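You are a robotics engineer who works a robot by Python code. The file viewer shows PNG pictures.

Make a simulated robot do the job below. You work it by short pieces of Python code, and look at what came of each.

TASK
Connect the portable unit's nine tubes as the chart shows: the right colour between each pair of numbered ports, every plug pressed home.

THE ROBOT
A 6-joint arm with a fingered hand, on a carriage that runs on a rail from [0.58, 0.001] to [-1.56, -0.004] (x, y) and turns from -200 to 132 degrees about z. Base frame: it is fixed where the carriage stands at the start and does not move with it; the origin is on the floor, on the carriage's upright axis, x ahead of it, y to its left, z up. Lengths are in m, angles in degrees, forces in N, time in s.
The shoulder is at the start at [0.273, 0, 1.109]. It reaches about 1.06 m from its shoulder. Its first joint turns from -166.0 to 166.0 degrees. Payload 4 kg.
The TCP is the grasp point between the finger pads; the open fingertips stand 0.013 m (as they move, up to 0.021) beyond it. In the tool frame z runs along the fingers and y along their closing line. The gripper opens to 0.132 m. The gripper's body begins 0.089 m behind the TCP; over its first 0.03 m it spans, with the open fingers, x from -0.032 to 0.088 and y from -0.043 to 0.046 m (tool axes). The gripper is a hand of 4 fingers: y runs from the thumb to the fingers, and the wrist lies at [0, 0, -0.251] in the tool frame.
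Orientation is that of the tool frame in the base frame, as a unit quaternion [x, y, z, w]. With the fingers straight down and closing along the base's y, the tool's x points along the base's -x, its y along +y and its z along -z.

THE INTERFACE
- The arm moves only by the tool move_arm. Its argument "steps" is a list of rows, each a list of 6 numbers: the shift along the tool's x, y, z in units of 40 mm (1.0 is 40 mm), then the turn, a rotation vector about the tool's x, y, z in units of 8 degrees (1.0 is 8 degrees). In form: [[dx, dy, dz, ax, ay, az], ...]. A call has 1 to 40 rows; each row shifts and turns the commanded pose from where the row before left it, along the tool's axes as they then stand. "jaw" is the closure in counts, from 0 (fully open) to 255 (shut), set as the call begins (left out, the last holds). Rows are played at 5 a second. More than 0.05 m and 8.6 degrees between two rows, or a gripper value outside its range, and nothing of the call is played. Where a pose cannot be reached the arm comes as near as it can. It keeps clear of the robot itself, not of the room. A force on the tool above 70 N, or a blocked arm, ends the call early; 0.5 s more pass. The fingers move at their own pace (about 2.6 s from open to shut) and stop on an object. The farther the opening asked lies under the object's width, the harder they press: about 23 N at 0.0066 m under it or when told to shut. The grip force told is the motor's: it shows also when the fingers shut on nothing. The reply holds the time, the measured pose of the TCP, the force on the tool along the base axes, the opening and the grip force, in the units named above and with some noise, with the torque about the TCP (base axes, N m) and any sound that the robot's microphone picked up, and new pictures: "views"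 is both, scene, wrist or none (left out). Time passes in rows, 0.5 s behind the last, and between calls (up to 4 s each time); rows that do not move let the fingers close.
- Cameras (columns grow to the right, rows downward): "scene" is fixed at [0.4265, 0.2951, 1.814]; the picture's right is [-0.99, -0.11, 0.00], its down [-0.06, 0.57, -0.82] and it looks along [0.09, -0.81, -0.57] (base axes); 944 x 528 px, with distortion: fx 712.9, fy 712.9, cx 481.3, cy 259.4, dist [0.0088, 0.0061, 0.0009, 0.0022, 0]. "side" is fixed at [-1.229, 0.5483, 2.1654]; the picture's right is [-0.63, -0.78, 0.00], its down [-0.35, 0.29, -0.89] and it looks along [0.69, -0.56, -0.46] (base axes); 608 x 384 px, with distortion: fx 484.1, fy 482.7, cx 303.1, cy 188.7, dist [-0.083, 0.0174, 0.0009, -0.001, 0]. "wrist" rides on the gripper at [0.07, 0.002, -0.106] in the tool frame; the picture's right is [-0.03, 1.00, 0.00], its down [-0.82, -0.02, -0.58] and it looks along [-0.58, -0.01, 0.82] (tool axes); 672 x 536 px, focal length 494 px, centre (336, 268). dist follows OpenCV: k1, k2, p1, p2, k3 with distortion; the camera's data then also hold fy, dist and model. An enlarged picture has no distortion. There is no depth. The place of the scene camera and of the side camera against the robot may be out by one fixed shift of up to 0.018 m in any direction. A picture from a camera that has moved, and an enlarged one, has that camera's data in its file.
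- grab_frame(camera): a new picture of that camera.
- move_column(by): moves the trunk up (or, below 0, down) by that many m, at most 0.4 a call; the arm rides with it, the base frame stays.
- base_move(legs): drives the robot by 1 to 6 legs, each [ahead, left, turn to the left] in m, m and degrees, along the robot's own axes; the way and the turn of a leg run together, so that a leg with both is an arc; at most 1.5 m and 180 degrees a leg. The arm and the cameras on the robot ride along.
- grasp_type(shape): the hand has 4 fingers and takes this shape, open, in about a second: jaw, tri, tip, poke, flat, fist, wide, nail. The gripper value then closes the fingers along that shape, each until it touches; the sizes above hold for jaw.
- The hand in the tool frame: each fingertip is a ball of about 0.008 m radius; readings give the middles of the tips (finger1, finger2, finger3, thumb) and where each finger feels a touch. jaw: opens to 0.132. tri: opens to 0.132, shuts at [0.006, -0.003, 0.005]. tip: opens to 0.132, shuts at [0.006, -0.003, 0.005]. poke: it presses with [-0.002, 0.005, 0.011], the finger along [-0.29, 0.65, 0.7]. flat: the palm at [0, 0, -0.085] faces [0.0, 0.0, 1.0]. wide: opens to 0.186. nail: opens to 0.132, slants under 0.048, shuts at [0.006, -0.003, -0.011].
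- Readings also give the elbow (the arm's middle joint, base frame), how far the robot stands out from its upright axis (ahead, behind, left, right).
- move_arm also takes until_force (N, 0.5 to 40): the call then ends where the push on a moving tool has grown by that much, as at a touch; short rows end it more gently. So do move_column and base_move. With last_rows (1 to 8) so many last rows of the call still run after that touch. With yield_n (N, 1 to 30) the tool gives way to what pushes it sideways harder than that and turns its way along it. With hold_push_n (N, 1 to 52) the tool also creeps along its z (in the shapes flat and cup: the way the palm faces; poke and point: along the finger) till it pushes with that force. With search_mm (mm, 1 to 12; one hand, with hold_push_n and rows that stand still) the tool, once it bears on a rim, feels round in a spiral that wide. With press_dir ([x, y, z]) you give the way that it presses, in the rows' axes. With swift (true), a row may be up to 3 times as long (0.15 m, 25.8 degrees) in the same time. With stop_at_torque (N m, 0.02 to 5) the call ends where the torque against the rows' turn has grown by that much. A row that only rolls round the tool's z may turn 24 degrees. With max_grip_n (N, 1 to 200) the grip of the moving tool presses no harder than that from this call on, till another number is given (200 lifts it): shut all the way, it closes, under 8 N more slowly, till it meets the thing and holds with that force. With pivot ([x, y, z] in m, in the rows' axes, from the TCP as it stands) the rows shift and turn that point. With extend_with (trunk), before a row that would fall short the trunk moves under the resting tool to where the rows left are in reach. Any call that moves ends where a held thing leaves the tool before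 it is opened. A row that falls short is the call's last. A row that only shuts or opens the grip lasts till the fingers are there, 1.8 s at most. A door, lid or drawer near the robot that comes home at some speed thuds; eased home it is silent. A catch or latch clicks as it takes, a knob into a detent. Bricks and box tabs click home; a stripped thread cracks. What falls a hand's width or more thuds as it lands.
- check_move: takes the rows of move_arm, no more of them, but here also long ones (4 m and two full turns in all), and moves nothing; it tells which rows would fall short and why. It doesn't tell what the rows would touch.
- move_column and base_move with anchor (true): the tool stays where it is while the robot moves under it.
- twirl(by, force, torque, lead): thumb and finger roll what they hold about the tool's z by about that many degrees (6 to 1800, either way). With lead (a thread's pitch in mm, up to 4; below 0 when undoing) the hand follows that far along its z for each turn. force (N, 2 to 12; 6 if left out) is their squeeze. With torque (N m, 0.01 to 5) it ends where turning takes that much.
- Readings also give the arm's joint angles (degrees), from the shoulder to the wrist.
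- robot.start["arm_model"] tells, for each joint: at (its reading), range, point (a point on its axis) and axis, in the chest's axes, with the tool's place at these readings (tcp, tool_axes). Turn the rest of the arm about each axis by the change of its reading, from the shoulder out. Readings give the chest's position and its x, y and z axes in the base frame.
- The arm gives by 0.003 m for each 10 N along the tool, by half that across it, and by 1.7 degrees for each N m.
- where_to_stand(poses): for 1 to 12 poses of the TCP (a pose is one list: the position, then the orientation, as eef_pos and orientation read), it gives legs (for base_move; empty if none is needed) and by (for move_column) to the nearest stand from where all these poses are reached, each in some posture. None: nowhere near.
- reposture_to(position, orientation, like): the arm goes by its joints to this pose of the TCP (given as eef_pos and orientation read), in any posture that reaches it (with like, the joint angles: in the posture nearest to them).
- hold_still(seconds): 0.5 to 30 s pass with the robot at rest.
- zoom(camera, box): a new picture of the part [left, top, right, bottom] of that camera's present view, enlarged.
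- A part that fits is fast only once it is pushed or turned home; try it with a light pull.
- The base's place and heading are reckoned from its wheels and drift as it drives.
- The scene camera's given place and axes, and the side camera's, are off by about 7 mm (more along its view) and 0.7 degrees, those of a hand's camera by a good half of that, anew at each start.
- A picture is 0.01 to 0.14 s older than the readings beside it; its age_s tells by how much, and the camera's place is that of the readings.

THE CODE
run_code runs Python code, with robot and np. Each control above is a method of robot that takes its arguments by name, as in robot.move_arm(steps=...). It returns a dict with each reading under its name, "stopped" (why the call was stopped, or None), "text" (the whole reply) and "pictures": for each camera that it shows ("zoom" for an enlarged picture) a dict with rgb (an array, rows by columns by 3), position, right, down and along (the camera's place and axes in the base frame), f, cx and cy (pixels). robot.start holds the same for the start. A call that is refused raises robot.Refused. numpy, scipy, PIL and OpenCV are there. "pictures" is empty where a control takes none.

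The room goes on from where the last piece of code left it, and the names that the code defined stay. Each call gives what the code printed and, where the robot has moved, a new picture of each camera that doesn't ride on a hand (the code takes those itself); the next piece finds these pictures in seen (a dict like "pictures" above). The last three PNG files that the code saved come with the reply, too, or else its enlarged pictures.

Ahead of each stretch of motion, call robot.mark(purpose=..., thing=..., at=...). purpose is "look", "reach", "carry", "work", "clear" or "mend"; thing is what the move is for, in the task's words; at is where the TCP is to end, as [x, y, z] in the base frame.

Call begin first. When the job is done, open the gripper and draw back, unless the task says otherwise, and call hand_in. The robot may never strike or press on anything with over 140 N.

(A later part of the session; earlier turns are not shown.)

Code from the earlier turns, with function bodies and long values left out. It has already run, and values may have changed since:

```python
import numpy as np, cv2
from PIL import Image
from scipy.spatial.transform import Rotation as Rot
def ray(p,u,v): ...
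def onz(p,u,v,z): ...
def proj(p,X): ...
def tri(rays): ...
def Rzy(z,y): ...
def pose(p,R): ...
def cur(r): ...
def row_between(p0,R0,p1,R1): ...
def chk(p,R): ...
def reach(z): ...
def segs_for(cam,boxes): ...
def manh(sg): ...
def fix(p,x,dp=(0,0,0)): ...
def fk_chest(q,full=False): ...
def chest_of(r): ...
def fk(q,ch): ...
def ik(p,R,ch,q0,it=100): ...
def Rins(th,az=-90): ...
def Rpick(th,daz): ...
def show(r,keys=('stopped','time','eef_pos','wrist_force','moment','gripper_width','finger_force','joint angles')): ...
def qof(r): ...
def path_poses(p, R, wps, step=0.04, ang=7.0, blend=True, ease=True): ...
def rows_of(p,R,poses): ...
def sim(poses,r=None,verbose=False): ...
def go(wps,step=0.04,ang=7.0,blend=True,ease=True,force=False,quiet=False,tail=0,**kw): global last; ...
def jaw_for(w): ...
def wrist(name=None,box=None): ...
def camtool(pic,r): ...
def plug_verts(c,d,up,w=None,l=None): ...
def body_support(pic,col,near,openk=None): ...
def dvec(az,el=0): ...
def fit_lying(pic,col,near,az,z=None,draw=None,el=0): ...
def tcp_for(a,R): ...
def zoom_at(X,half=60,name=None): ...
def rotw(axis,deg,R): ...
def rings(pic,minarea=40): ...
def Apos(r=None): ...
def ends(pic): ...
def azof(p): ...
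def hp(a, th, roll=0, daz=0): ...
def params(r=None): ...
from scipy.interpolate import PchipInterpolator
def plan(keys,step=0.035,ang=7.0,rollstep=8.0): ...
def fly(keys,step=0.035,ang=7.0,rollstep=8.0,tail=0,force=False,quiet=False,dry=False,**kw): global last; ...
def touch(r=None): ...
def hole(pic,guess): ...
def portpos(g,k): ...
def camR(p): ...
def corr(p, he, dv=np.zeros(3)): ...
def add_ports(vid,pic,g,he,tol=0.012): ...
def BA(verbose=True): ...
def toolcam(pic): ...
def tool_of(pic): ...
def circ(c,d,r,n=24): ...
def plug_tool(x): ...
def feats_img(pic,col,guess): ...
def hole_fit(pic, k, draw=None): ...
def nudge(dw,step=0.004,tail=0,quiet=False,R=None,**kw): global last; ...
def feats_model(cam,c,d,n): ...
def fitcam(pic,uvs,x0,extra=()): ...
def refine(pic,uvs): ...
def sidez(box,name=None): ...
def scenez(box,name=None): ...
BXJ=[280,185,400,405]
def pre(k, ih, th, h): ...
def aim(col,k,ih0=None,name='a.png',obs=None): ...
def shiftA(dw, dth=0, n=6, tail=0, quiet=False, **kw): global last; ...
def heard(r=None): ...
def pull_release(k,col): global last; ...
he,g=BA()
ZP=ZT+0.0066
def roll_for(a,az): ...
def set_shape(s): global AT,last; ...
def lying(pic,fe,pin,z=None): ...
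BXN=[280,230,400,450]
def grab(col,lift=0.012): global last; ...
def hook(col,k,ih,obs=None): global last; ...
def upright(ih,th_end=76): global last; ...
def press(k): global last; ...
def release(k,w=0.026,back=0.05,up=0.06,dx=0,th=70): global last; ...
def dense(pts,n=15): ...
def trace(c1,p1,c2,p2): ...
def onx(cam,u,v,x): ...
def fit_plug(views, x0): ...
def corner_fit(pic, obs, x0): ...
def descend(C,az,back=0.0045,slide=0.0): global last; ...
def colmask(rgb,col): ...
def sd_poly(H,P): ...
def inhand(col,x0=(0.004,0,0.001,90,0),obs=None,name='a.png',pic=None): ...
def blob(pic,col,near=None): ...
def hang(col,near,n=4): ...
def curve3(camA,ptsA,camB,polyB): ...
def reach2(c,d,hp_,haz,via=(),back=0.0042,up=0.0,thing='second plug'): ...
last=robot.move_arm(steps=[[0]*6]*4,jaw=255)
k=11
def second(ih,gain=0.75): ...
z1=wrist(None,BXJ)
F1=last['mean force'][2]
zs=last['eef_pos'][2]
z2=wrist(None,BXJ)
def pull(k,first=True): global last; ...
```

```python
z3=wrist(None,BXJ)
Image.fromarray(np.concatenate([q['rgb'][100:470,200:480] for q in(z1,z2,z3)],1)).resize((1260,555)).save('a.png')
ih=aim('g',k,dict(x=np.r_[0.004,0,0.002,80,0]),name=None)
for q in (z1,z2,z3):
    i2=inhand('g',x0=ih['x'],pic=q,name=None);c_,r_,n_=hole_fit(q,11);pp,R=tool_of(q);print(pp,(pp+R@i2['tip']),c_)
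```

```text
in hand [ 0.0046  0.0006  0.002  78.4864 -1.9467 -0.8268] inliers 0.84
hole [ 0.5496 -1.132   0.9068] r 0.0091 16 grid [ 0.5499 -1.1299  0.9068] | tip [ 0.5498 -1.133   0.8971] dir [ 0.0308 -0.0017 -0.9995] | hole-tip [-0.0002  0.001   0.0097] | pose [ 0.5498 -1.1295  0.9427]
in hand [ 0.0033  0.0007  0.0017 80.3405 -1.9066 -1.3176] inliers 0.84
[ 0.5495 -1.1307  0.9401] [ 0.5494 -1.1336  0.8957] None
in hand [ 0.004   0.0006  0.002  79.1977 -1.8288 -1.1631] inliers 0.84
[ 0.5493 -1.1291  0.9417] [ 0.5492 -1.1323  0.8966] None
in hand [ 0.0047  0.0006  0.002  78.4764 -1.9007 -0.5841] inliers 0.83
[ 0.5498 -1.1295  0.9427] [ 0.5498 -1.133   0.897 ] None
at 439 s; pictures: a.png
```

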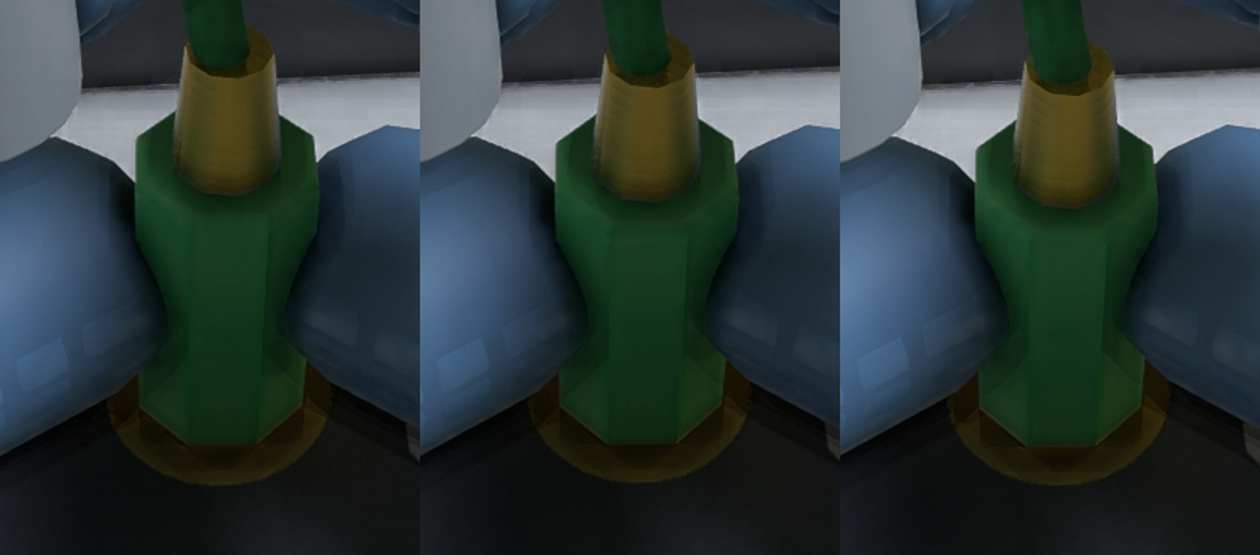

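```python
release(11,w=0.03,back=0.10,up=0.085,dx=-0.005,th=58)
s3=sidez([305,155,385,215],'c.png');sc=scenez([280,270,560,440],'b.png');p=wrist('a.png')
```

```text
stopped: None | time: 442.6 | eef_pos: [0.5484, -1.0363, 1.026] | wrist_force: [0.6, 0.3, 0.3] | moment: [-0.01, 0.01, 0.0] | gripper_width: 0.0306 | finger_force: 0.1 | joint angles: [4.5, 20.6, 0.0, 106.6, -3.0, -5.2, 93.1]
    ["joints allow a turn about the tool's z of: [80.0, -280.0]"]
at 443 s; pictures: scene, side, c.png, b.png, a.png
```

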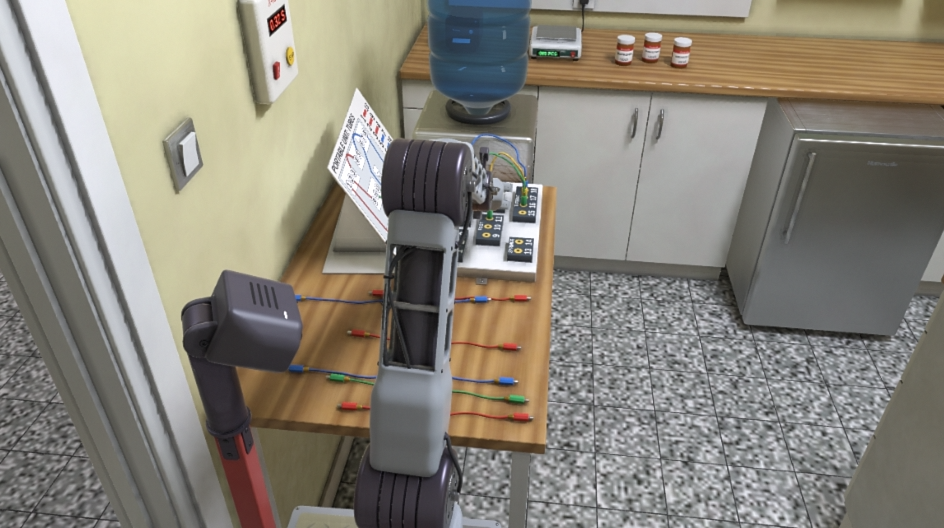

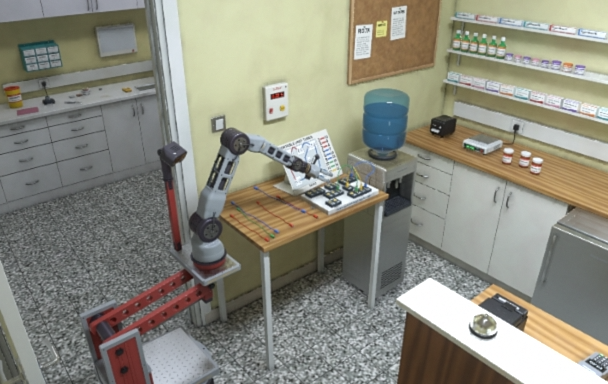

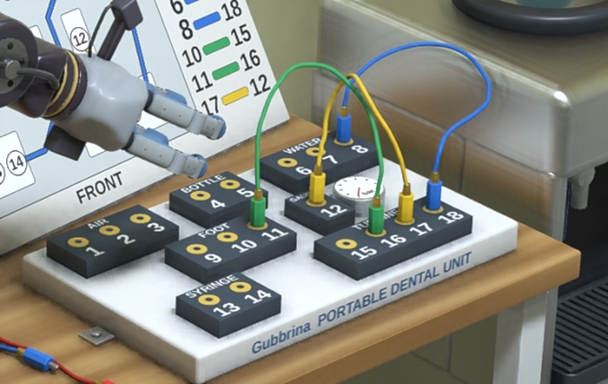

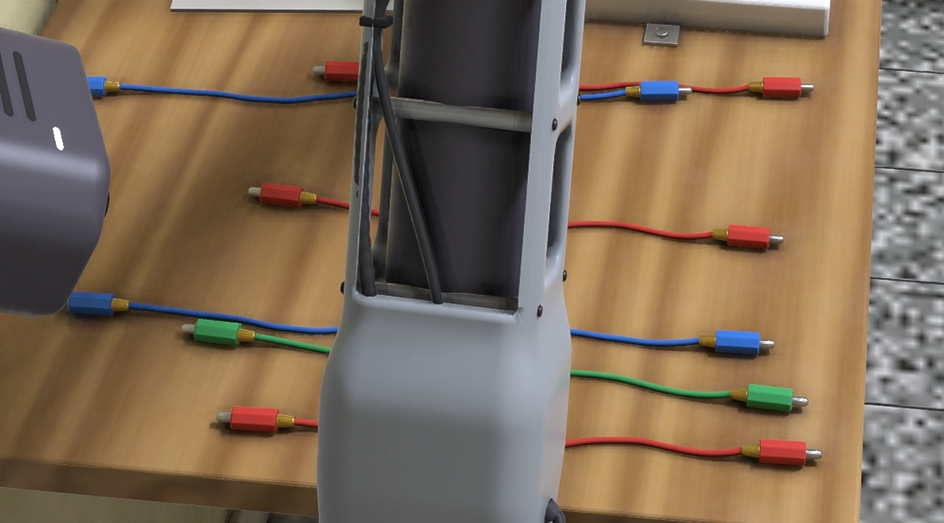

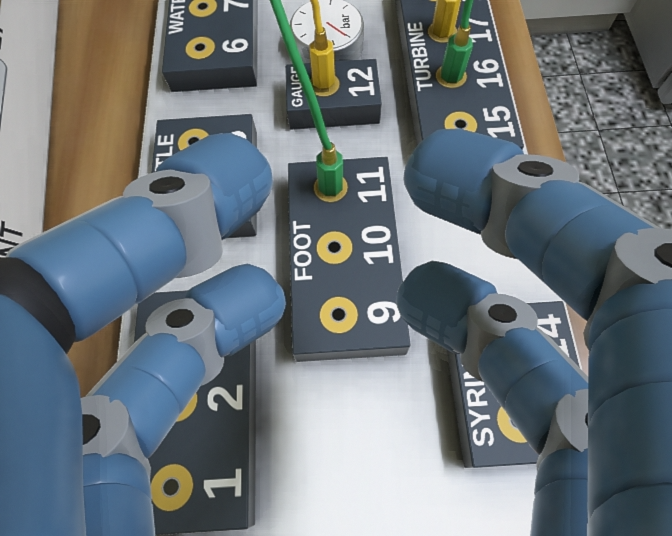

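```python
for nm,(a,b) in dict(b3=((700,342),(772,345)),g2=((731,393),(806,402)),r3=((742,450),(819,455))).items():
    A_=onz(sc,*a,ZP);B_=onz(sc,*b,ZP);d=B_-A_;print(nm,A_,B_,np.degrees(np.arctan2(d[1],d[0]))%360)
C=np.array([0.448,-0.597,ZP]);az=177
rl=roll_for(C,az);print(rl)
Apre=C+[0.012,0,0.055]
robot.mark(purpose='reach',thing='green tube, first plug',at=(Apre+[0.018,0,-0.0105]).tolist())
set_shape('nail')
keys=[([0.515,-0.85,1.02],28,-40),(Apre+[0.008,-0.04,0.035],3,rl+8),(Apre,0,rl)]
fly(keys,dry=True);fly(keys+[(C+[0.005,0,0.002],0,rl)],dry=True)
```

```text
b3 [ 0.4912 -0.6365  0.8663] [ 0.4484 -0.6392  0.8663] 183.55778954864365
g2 [ 0.4694 -0.5976  0.8663] [ 0.4257 -0.5958  0.8663] 177.56784796833801
r3 [ 0.4597 -0.5549  0.8663] [ 0.4162 -0.5563  0.8663] 181.91753313818577
-108.97948365152851
18 []
[[  4.  19. 107.  -3.  -2.  91.]
 [  5.  15. 108.   0.  11.  76.]
 [  6.  11. 110.   0.  23.  64.]
 [  7.   7. 112.   0.  32.  51.]
 [  9.   4. 115.   0.  39.  37.]
 [ 11.   1. 120.   0.  44.  21.]
 [ 13.  -2. 125.   0.  47.   6.]
 [ 17.  -4. 131.   0.  49.  -8.]
 [ 21.  -5. 138.   0.  46. -17.]] [ 22.  -4. 139.   0.  45. -19.]
20 []
[[  4.  19. 107.  -3.  -2.  91.]
 [  5.  15. 108.   0.  11.  76.]
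 [  6.  11. 110.   0.  22.  64.]
 [  7.   8. 112.   0.  31.  52.]
 [  9.   4. 115.   0.  39.  38.]
 [ 11.   1. 119.   0.  44.  23.]
 [ 13.  -1. 124.   0.  47.   9.]
 [ 16.  -4. 130.   0.  49.  -5.]
 [ 21.  -5. 137.   0.  47. -18.]
 [ 23.   0. 142.   0.  38. -19.]] [ 23.   2. 143.   0.  35. -19.]
at 444 s; pictures: scene, side
```

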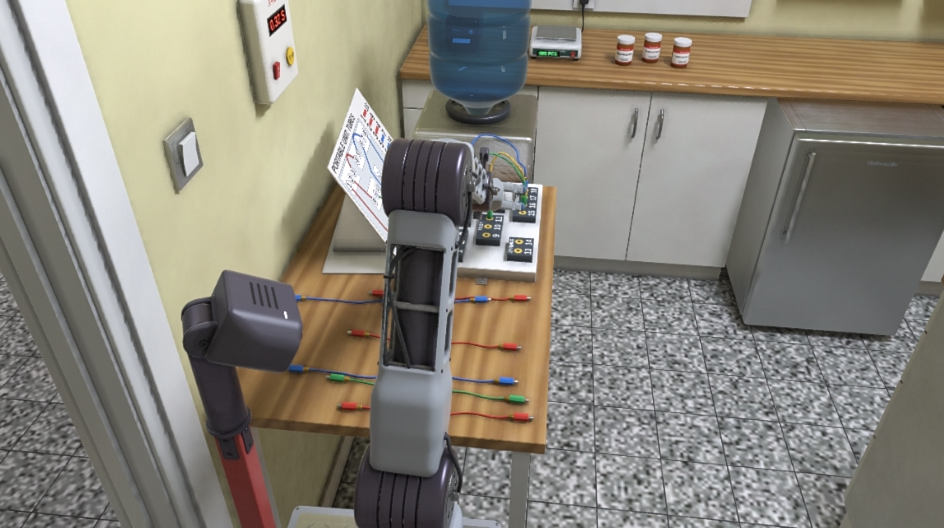

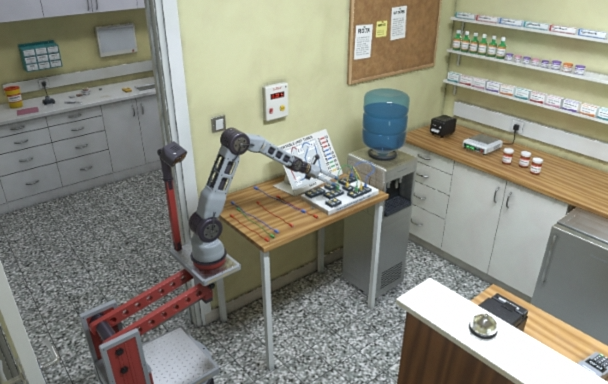

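```python
set_shape('jaw')
Apre=C+[0.008,0,0.05]
robot.mark(purpose='reach',thing='green tube, first plug',at=(Apre+[0.018,0,0.005]).tolist())
keys=[([0.515,-0.85,1.01],28,-40),(Apre+[0.008,-0.04,0.035],3,rl+8),(Apre,0,rl)]
fly(keys,step=0.04,tail=2,jaw=jaw_for(0.02))
p=wrist('a.png');print(last['fingertips'])
```

```text
stopped: None | time: 449.1 | eef_pos: [0.4723, -0.597, 0.9248] | wrist_force: [-0.3, 0.4, 0.3] | moment: [0.01, 0.01, 0.0] | gripper_width: 0.02 | finger_force: 0.0 | joint angles: [22.9, -5.5, 0.0, 137.4, -0.1, 48.5, -19.6]
    ['mean force: [0.0, -0.15, 0.2]', "joints allow a turn about the tool's z of: [190.0, -150.0]"]
[[0.0173, 0.0179, 0.0047], [-0.0181, 0.0182, 0.0055], [-0.0177, -0.0178, 0.0049], [0.0186, -0.0176, 0.0058]]
at 449 s; pictures: scene, side, a.png
```

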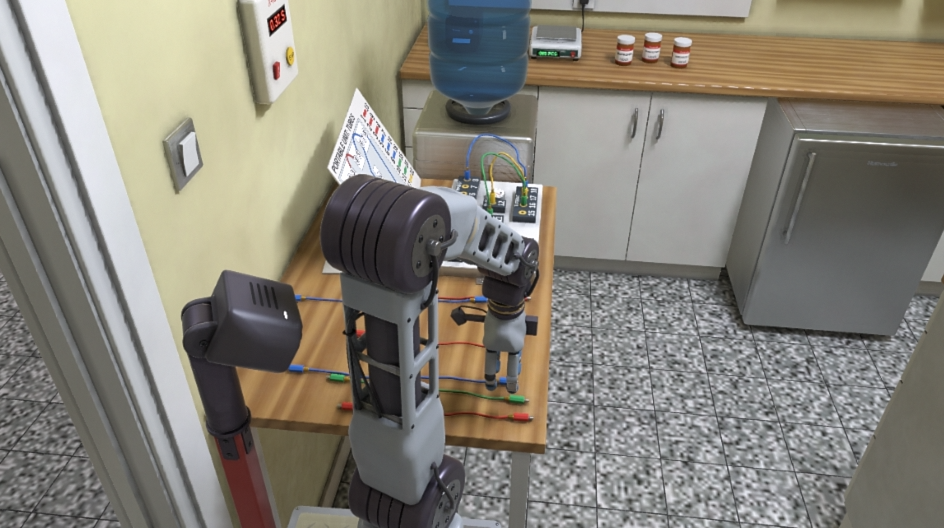

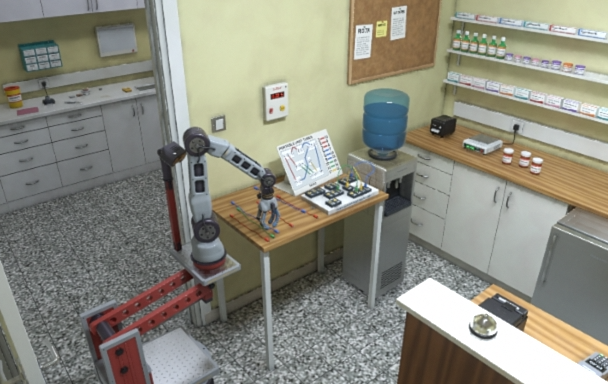

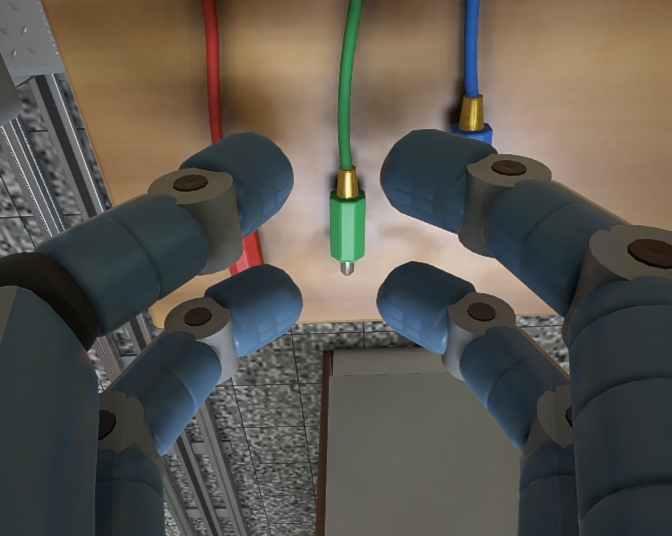

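```python
C,az=lying(p,(346,168),(347,269));cp=corr(p,he)
print('blue fe',onz(cp,472,96,ZP),'red edge',onz(cp,259,250,ZP+0.002))
d=np.array([np.cos(np.radians(az)),np.sin(np.radians(az)),0]);R=Rpick(90,az);A=C-d*0.001;A[2]=0.886
robot.mark(purpose='work',thing='make room beside the green plug',at=tcp_for([A[0],A[1],0.871],R).tolist())
go([(tcp_for(A,R),R)],step=0.015,tail=1,quiet=True,jaw=jaw_for(0.018));e=A-Apos();print(e)
nudge([e[0]*0.6,e[1]*0.6,0.8712-0.886+e[2]*0.6],step=0.004,until_force=3,tail=0);print(Apos())
p=wrist('b.png')
if Apos()[2]<0.873:
    last=robot.move_arm(steps=[[0]*6]*2,jaw=jaw_for(0.064));show(last)
p=wrist('a.png')
```

```text
plug [ 0.4443 -0.5976  0.8663] az 178.2 len 0.0426 (0.043)
blue fe [ 0.4897 -0.639   0.8663] red edge [ 0.4365 -0.564   0.8683]
[ 0.0005 -0.0001 -0.0002]
stopped: None | time: 451.5 | eef_pos: [0.4634, -0.5986, 0.8767] | wrist_force: [-0.5, -0.9, -0.5] | moment: [0.02, 0.0, 0.0] | gripper_width: 0.0188 | finger_force: 0.1 | joint angles: [24.4, 0.3, 0.0, 140.9, 0.2, 38.7, -21.4]
    ["joints allow a turn about the tool's z of: [190.0, -150.0]"]
[ 0.4454 -0.5981  0.8715]
stopped: None | time: 452.9 | eef_pos: [0.4634, -0.5986, 0.8769] | wrist_force: [0.4, 0.9, 0.1] | moment: [0.0, -0.01, -0.01] | gripper_width: 0.0638 | finger_force: 0.0 | joint angles: [24.4, 0.3, 0.0, 140.9, 0.2, 38.7, -21.4]
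    ['mean force: [0.15, 0.09, 0.07]', "joints allow a turn about the tool's z of: [190.0, -150.0]"]
at 453 s; pictures: scene, side, b.png, a.png
```

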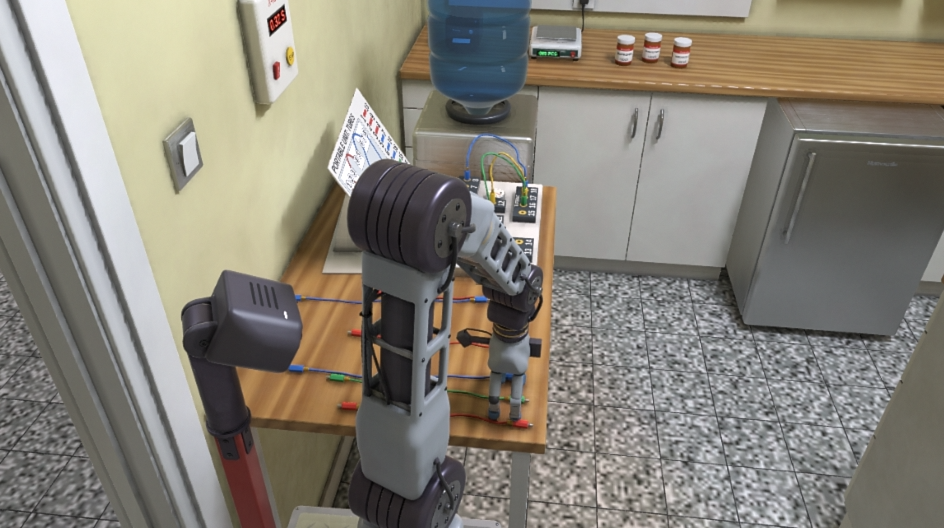

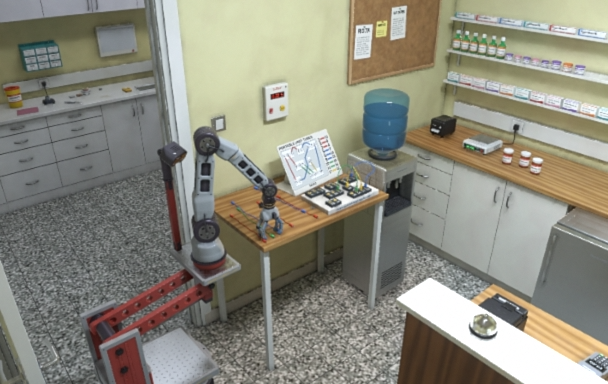

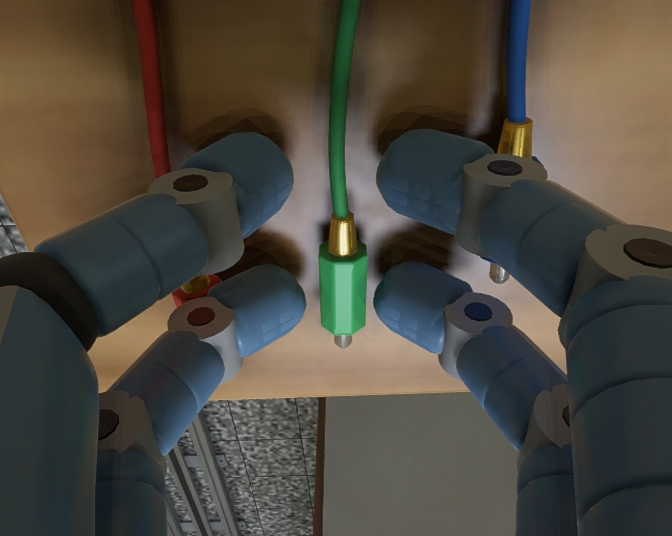

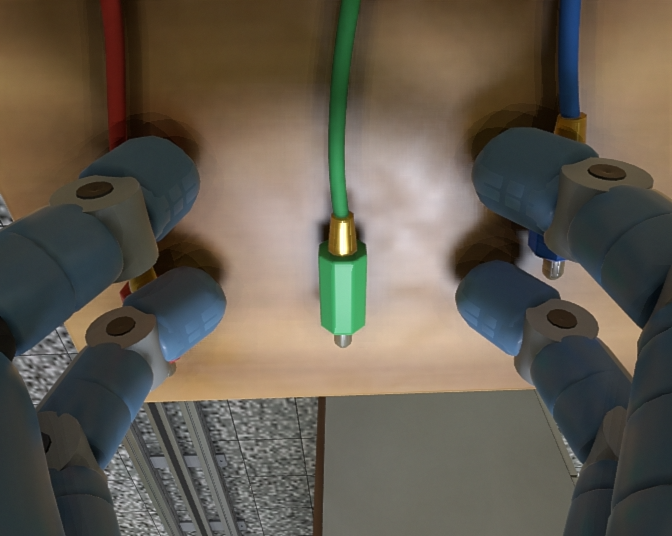

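```python
robot.mark(purpose='reach',thing='green tube, first plug',at=(np.array(last['eef_pos'])+[0.003,0,-0.02]).tolist())
nudge([0.002,0,0.016],step=0.008,quiet=True)
set_shape('nail');last=robot.move_arm(steps=[[0]*6],jaw=jaw_for(0.0158))
p=wrist('b.png');print(Apos())
descend(C,az,back=0.0042)
pz=wrist('a.png',BXN);p=wrist('c.png')
```

```text
[ 0.4473 -0.597   0.9022]
err [0.0004 0.0004 0.    ]
stopped: stopped in row 6: the force on the tool changed by as much as was asked; the commanded pose now lies on the row's line, as far along as the tool got | time: 460.4 | eef_pos: [0.4665, -0.5973, 0.8576] | wrist_force: [0.7, 0.1, 0.9] | moment: [-0.08, -0.03, -0.01] | gripper_width: 0.0162 | finger_force: 0.1 | joint angles: [24.0, 2.5, 0.0, 142.5, 0.2, 34.9, -20.4]
    ['touch: [[0.0179, 0.016, -0.0028], -, -, [0.0179, -0.0154, -0.0028]]', "joints allow a turn about the tool's z of: [190.0, -150.0]", "stopped in row 6: the force on the tool changed by as much as was asked; the commanded pose now lies on the row's line, as far along as the tool got"]
[ 0.4485 -0.5966  0.8681]
at 460 s; pictures: scene, side, b.png, a.png, c.png
```

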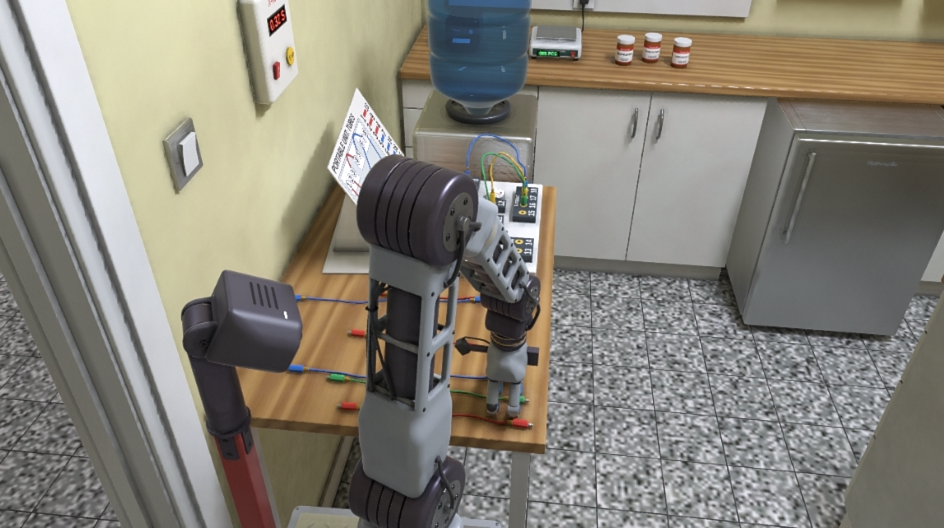

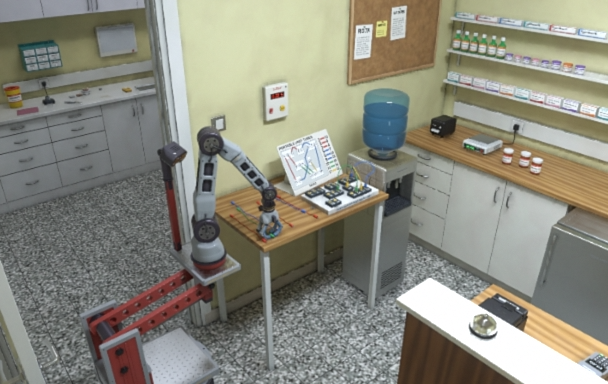

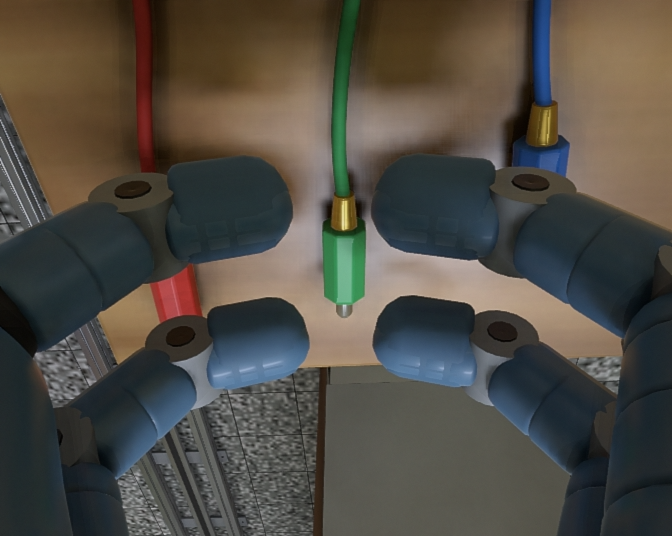

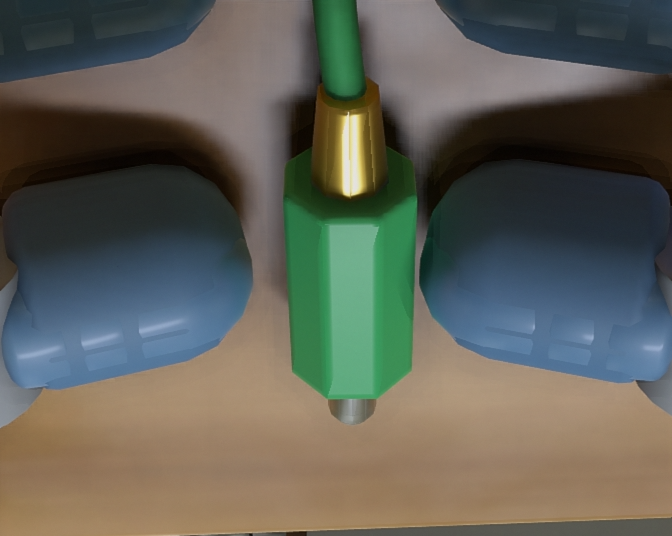

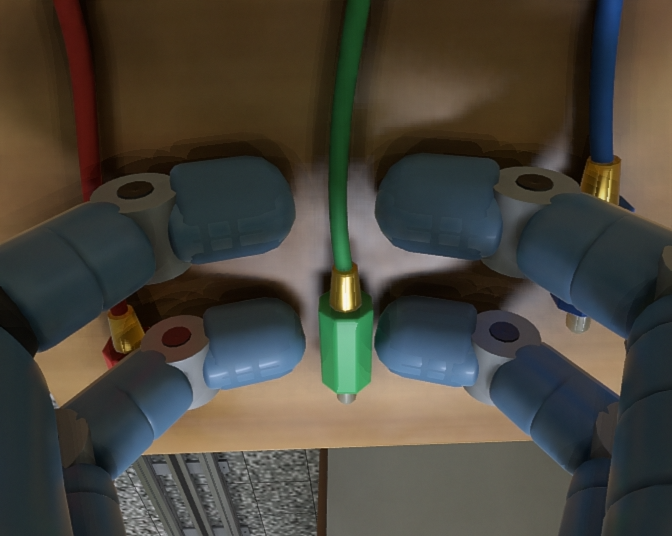

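```python
robot.mark(purpose='carry',thing='green tube',at=(np.array(last['eef_pos'])+[0,0,0.012]).tolist())
grab('g')
ih=inhand('g',x0=(0.004,0,0.001,90,0))
def glide(keys,step=0.04,ang=7.0,rollstep=8.0,box=5,tail=2,dry=False,**kw):
    # as fly, but the rows are averaged over one swing of the hanging tube, so that it arrives calm
    global last
    K=np.array([params()]+[np.r_[k[0],k[1],k[2]] for k in keys],float)
    seg=[max(np.linalg.norm(b[:3]-a[:3])/step,np.hypot((b[3]-a[3])/ang,(b[4]-a[4])/rollstep),0.3) for a,b in zip(K[:-1],K[1:])]
    c=np.r_[0,np.cumsum(seg)];F=PchipInterpolator(c,K,axis=0);T=c[-1];n=int(np.ceil(T))
    p0_,R0_=cur(last);pa,Ra=hp(K[0,:3],K[0,3],K[0,4]);dR=Rot.from_matrix(Ra.T@R0_).as_rotvec()
    while True:
        S=F(np.clip(np.arange(-box+2,n+box)/n,0,1)*T);S=np.array([S[i:i+box].mean(0) for i in range(len(S)-box+1)]);poses=[]
        for i,k_ in enumerate(S):
            p,R=hp(k_[:3],k_[3],k_[4]);R=R@Rot.from_rotvec(dR*max(0,1-(i+1)/4)).as_matrix();poses.append((tcp_for(k_[:3],R),R))
        rows=np.array(rows_of(p0_,R0_,poses))
        if np.linalg.norm(rows[:,:3],axis=1).max()<1.22 and np.linalg.norm(rows[:,3:],axis=1).max()<1.06: break
        n+=1
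    Q,bad=sim(poses)
    if dry: print(len(rows),bad);print(np.c_[S,Q][::2].round(3));return
    if bad: raise RuntimeError(f'path trouble {bad[:4]}')
    rows=rows.tolist()+[[0.]*6]*tail
    while rows:
        last=robot.move_arm(steps=rows[:40],**kw);rows=rows[40:]
        if last['stopped']: break
    show(last)
np.set_printoptions(suppress=True,linewidth=200)
keys=[([0.48,-0.60,0.99],0,-105),([0.58,-0.605,1.10],8,-92),([0.67,-0.62,1.165],18,-80),([0.66,-0.68,1.215],35,-82),([0.55,-0.85,1.225],72,-88),([0.468,-0.966,1.208],90,-90)]
glide(keys,step=0.038,dry=True)
```

```text
stopped: None | time: 462.1 | eef_pos: [0.4669, -0.5976, 0.8575] | wrist_force: [0.2, 0.2, -0.2] | moment: [0.01, 0.01, 0.0] | gripper_width: 0.0023 | finger_force: 22.8 | joint angles: [23.9, 2.6, 0.0, 142.4, 0.3, 34.9, -20.4]
    ['mean force: [-0.28, -0.02, 3.92]', 'touch: [-, [-0.0188, 0.0065, -0.0126], [-0.0176, -0.0061, -0.0125], [0.0192, -0.0082, -0.0028]]', "joints allow a turn about the tool's z of: [190.0, -150.0]"]
stopped: None | time: 463.1 | eef_pos: [0.4666, -0.5981, 0.8688] | wrist_force: [0.8, -0.3, 0.2] | moment: [0.01, 0.01, -0.02] | gripper_width: 0.0022 | finger_force: 23.0 | joint angles: [23.8, 1.0, 0.0, 141.8, 0.2, 37.1, -20.3]
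    ['mean force: [0.61, 0.49, -0.17]', 'touch: [-, [-0.0188, 0.0066, -0.0126], [-0.0177, -0.0061, -0.0122], -]', "joints allow a turn about the tool's z of: [190.0, -150.0]"]
[[0.0177, 0.0056, -0.0118], [-0.0182, 0.0115, -0.0125], [-0.0189, -0.0109, -0.013], [0.0184, -0.0082, -0.0113]] [ 0.4486 -0.5974  0.8793]
in hand [ 0.0037 -0.0009  0.0012 90.5133  1.1354 -0.151 ] inliers 0.83
26 []
[[   0.45    -0.598    0.887    0.057 -109.58    23.425    0.026  141.321    0.178   38.596  -19.812]
 [   0.459   -0.598    0.923    0.031 -108.133   21.684   -4.458  138.807    0.052   45.62   -18.202]
 [   0.483   -0.6      0.984    0.621 -104.708   17.261  -11.014  134.07     0.      56.322  -14.711]
 [   0.524   -0.602    1.044    3.152  -99.253    9.405  -16.944  129.275    0.      64.517   -9.256]
 [   0.581   -0.606    1.095    7.784  -91.83    -1.781  -21.222  124.674    0.001   68.763   -1.834]
 [   0.635   -0.615    1.141   14.338  -84.758  -11.724  -23.137  119.711    0.002   69.088    5.237]
 [   0.661   -0.643    1.182   24.257  -81.401  -15.033  -23.815  115.853    0.003   63.704    8.595]
 [   0.652   -0.691    1.21    37.297  -82.42   -11.564  -24.258  116.144    0.003   50.817    7.577]
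 [   0.62    -0.751    1.221   51.439  -84.661   -5.784  -22.665  119.744    0.004   31.482    5.336]
 [   0.577   -0.814    1.224   64.653  -86.805    0.083  -17.642  122.984    0.024   10.005    3.172]
 [   0.532   -0.876    1.222   76.106  -88.459    4.815   -9.257  123.419   -0.024  -10.267    1.566]
 [   0.494   -0.93     1.215   84.805  -89.476    8.086    0.019  121.004   -0.01   -25.828    0.535]
 [   0.472   -0.96     1.209   89.194  -89.929    9.654    5.586  118.532   -0.006  -33.311    0.079]]
at 464 s; pictures: scene, side, a.png
```

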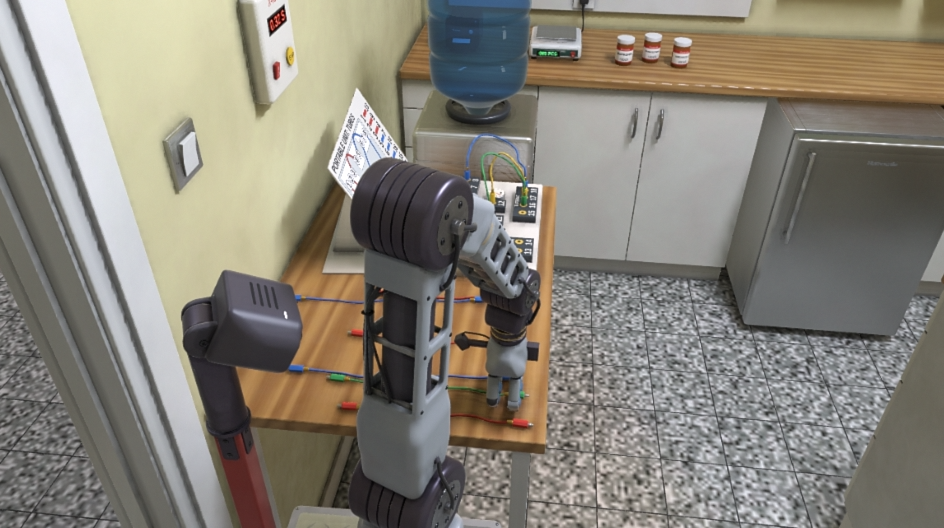

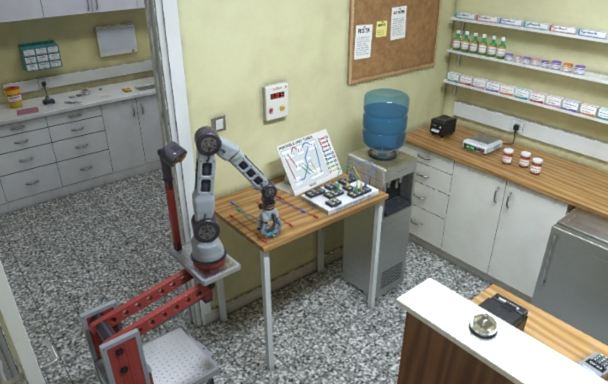

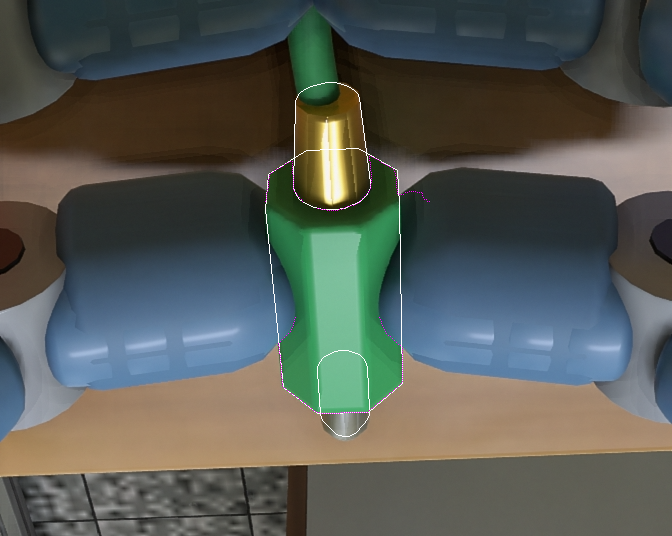

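```python
robot.mark(purpose='carry',thing='green tube to port 15',at=hp(*keys[-1])[0].tolist())
glide(keys,step=0.038,jaw=255)
X=hang('g',np.array([0.54,-0.99,0.92]),n=3)
```

```text
stopped: None | time: 469.9 | eef_pos: [0.4875, -0.9811, 1.2074] | wrist_force: [0.3, -0.4, -0.6] | moment: [-0.04, 0.0, 0.0] | gripper_width: 0.0022 | finger_force: 23.2 | joint angles: [9.9, 6.8, 0.0, 117.8, 0.0, -34.5, -0.4]
    ['mean force: [-0.08, -0.01, -0.27]', 'touch: [-, [-0.0185, 0.0066, -0.0129], [-0.0177, -0.0059, -0.0127], -]', "joints allow a turn about the tool's z of: [170.0, -170.0]"]
[[199. 204.]
 [245. 243.]
 [246. 245.]] [[555. 275.]
 [473. 259.]
 [438. 254.]]
(array([ 0.5272, -0.982 ,  0.9388]), [0.0046, 0.0046]) [ 0.056  -0.0138 -0.2688]
at 474 s; pictures: scene, side, c.png, a.png
```

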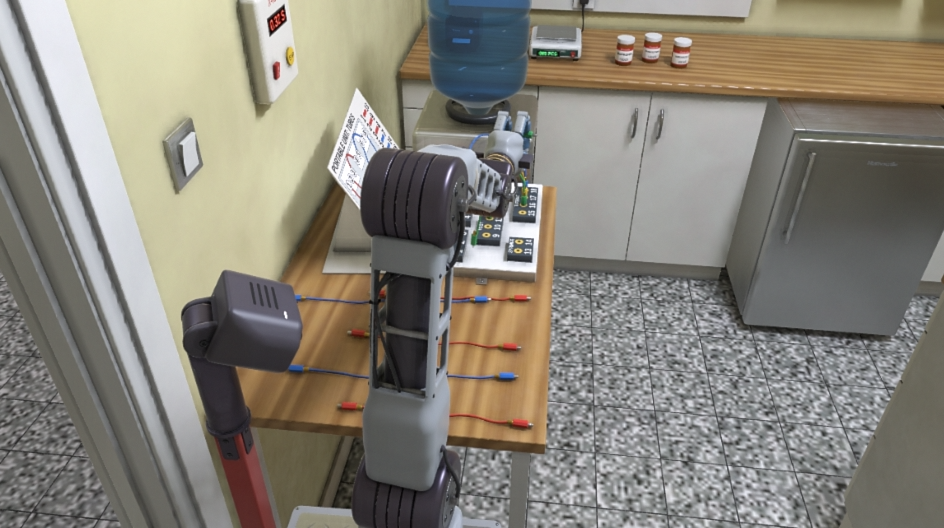

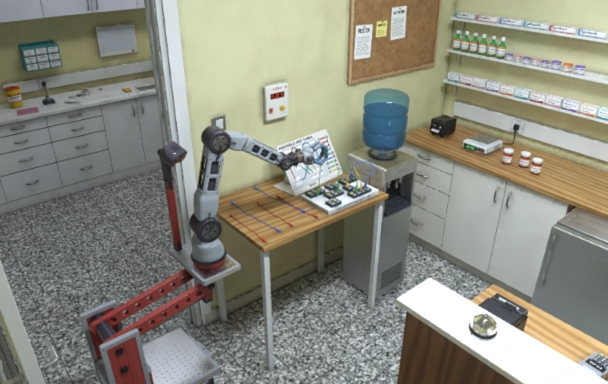

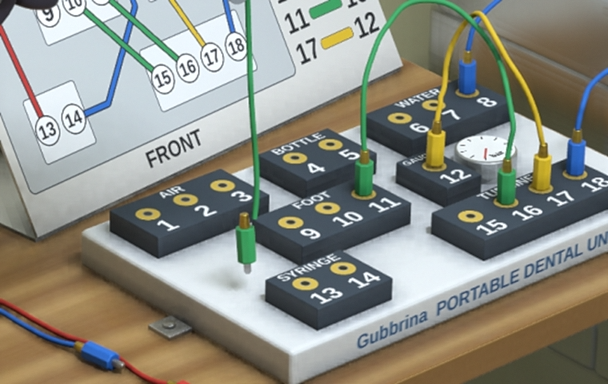

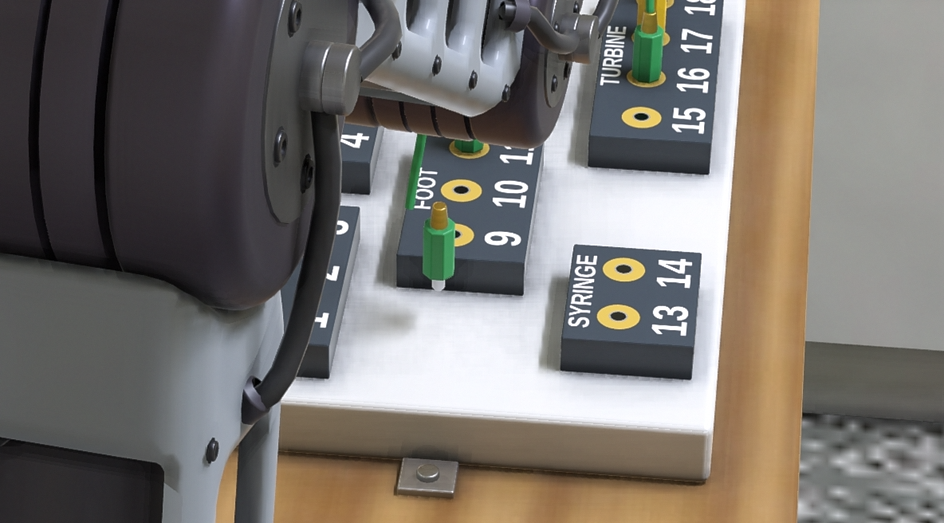

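```python
last=robot.hold_still(seconds=12)
X=hang('g',np.array([0.54,-0.99,0.92]),n=4)
```

```text
[[232. 229.]
 [229. 232.]
 [241. 231.]
 [245. 232.]] [[481. 285.]
 [478. 277.]
 [472. 283.]
 [466. 287.]]
(array([ 0.534 , -0.9917,  0.9273]), [0.0003, 0.0003]) [ 0.0628 -0.0236 -0.2801]
at 495 s; pictures: scene, side, c.png, a.png
```

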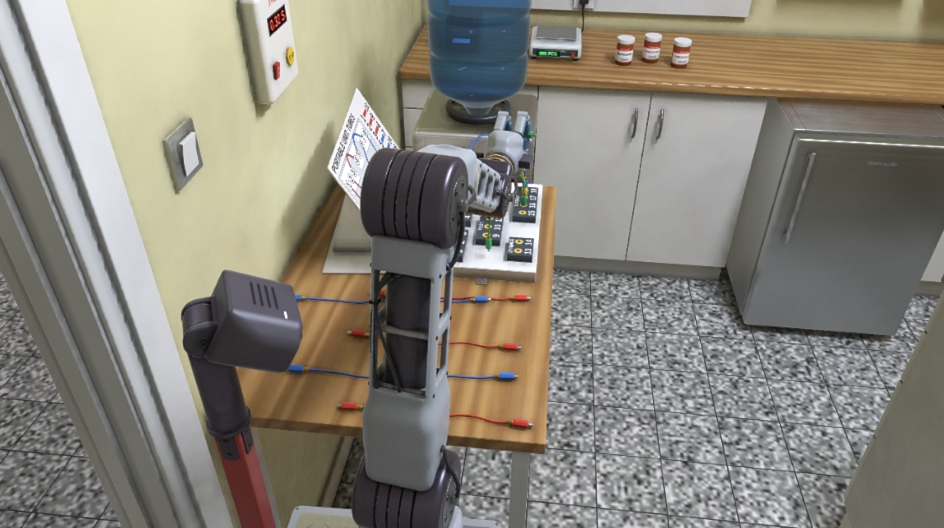

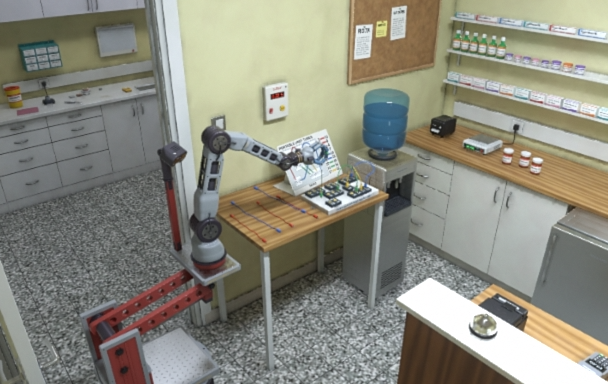

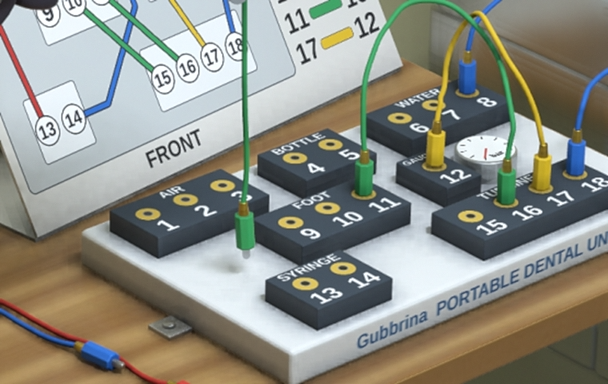

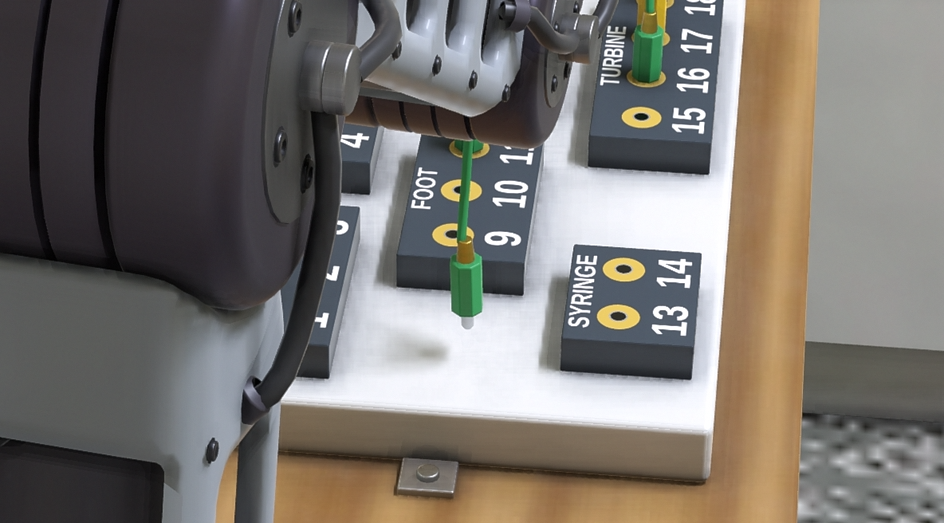

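```python
ih=inhand('g',x0=ih['x'],name=None)
k=15;apre=pre(k,ih,78,0.012);print(apre)
robot.mark(purpose='carry',thing='green plug to port 15',at=hp(apre,78)[0].tolist())
fly([([0.470,-0.971,1.186],90,-90)],step=0.007,tail=0,quiet=True)
fly([([0.468,-1.025,1.165],90,-90),([0.466,-1.085,1.10],86,-72),([0.468,-1.122,1.025],81,-32),([0.472,-1.15,0.968],78,-4),(apre,78,0)],step=0.022,tail=2,jaw=255)
s3=sidez([305,160,385,220],'c.png');sc=scenez([440,170,560,290],'b.png')
ih=aim('g',k,ih)
```

```text
in hand [ 0.0033 -0.0005  0.0014 91.1119  1.0095 -0.0205] inliers 0.75
[ 0.4734 -1.1705  0.9442]
stopped: None | time: 502.5 | eef_pos: [0.4744, -1.186, 0.9617] | wrist_force: [-0.4, -1.0, 0.3] | moment: [-0.04, 0.0, 0.0] | gripper_width: 0.0013 | finger_force: 23.5 | joint angles: [8.9, 45.6, 0.0, 87.5, -1.2, -31.6, 90.8]
    ['mean force: [-0.26, -0.1, -0.25]', 'touch: [-, [-0.0182, 0.0075, -0.0121], [-0.017, -0.0067, -0.0115], -]', "joints allow a turn about the tool's z of: [80.0, -260.0]"]
in hand [ 0.0026 -0.0005  0.0008 92.0661  0.8814  0.7717] inliers 0.5
hole [ 0.475  -1.1665  0.9068] r 0.0091 62 grid [ 0.474  -1.1661  0.9068] | tip [ 0.4767 -1.1663  0.921 ] dir [ 0.0105  0.236  -0.9717] | hole-tip [-0.0017 -0.0002 -0.0142] | pose [ 0.4745 -1.1851  0.961 ]
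at 503 s; pictures: scene, side, c.png, b.png, a.png
```

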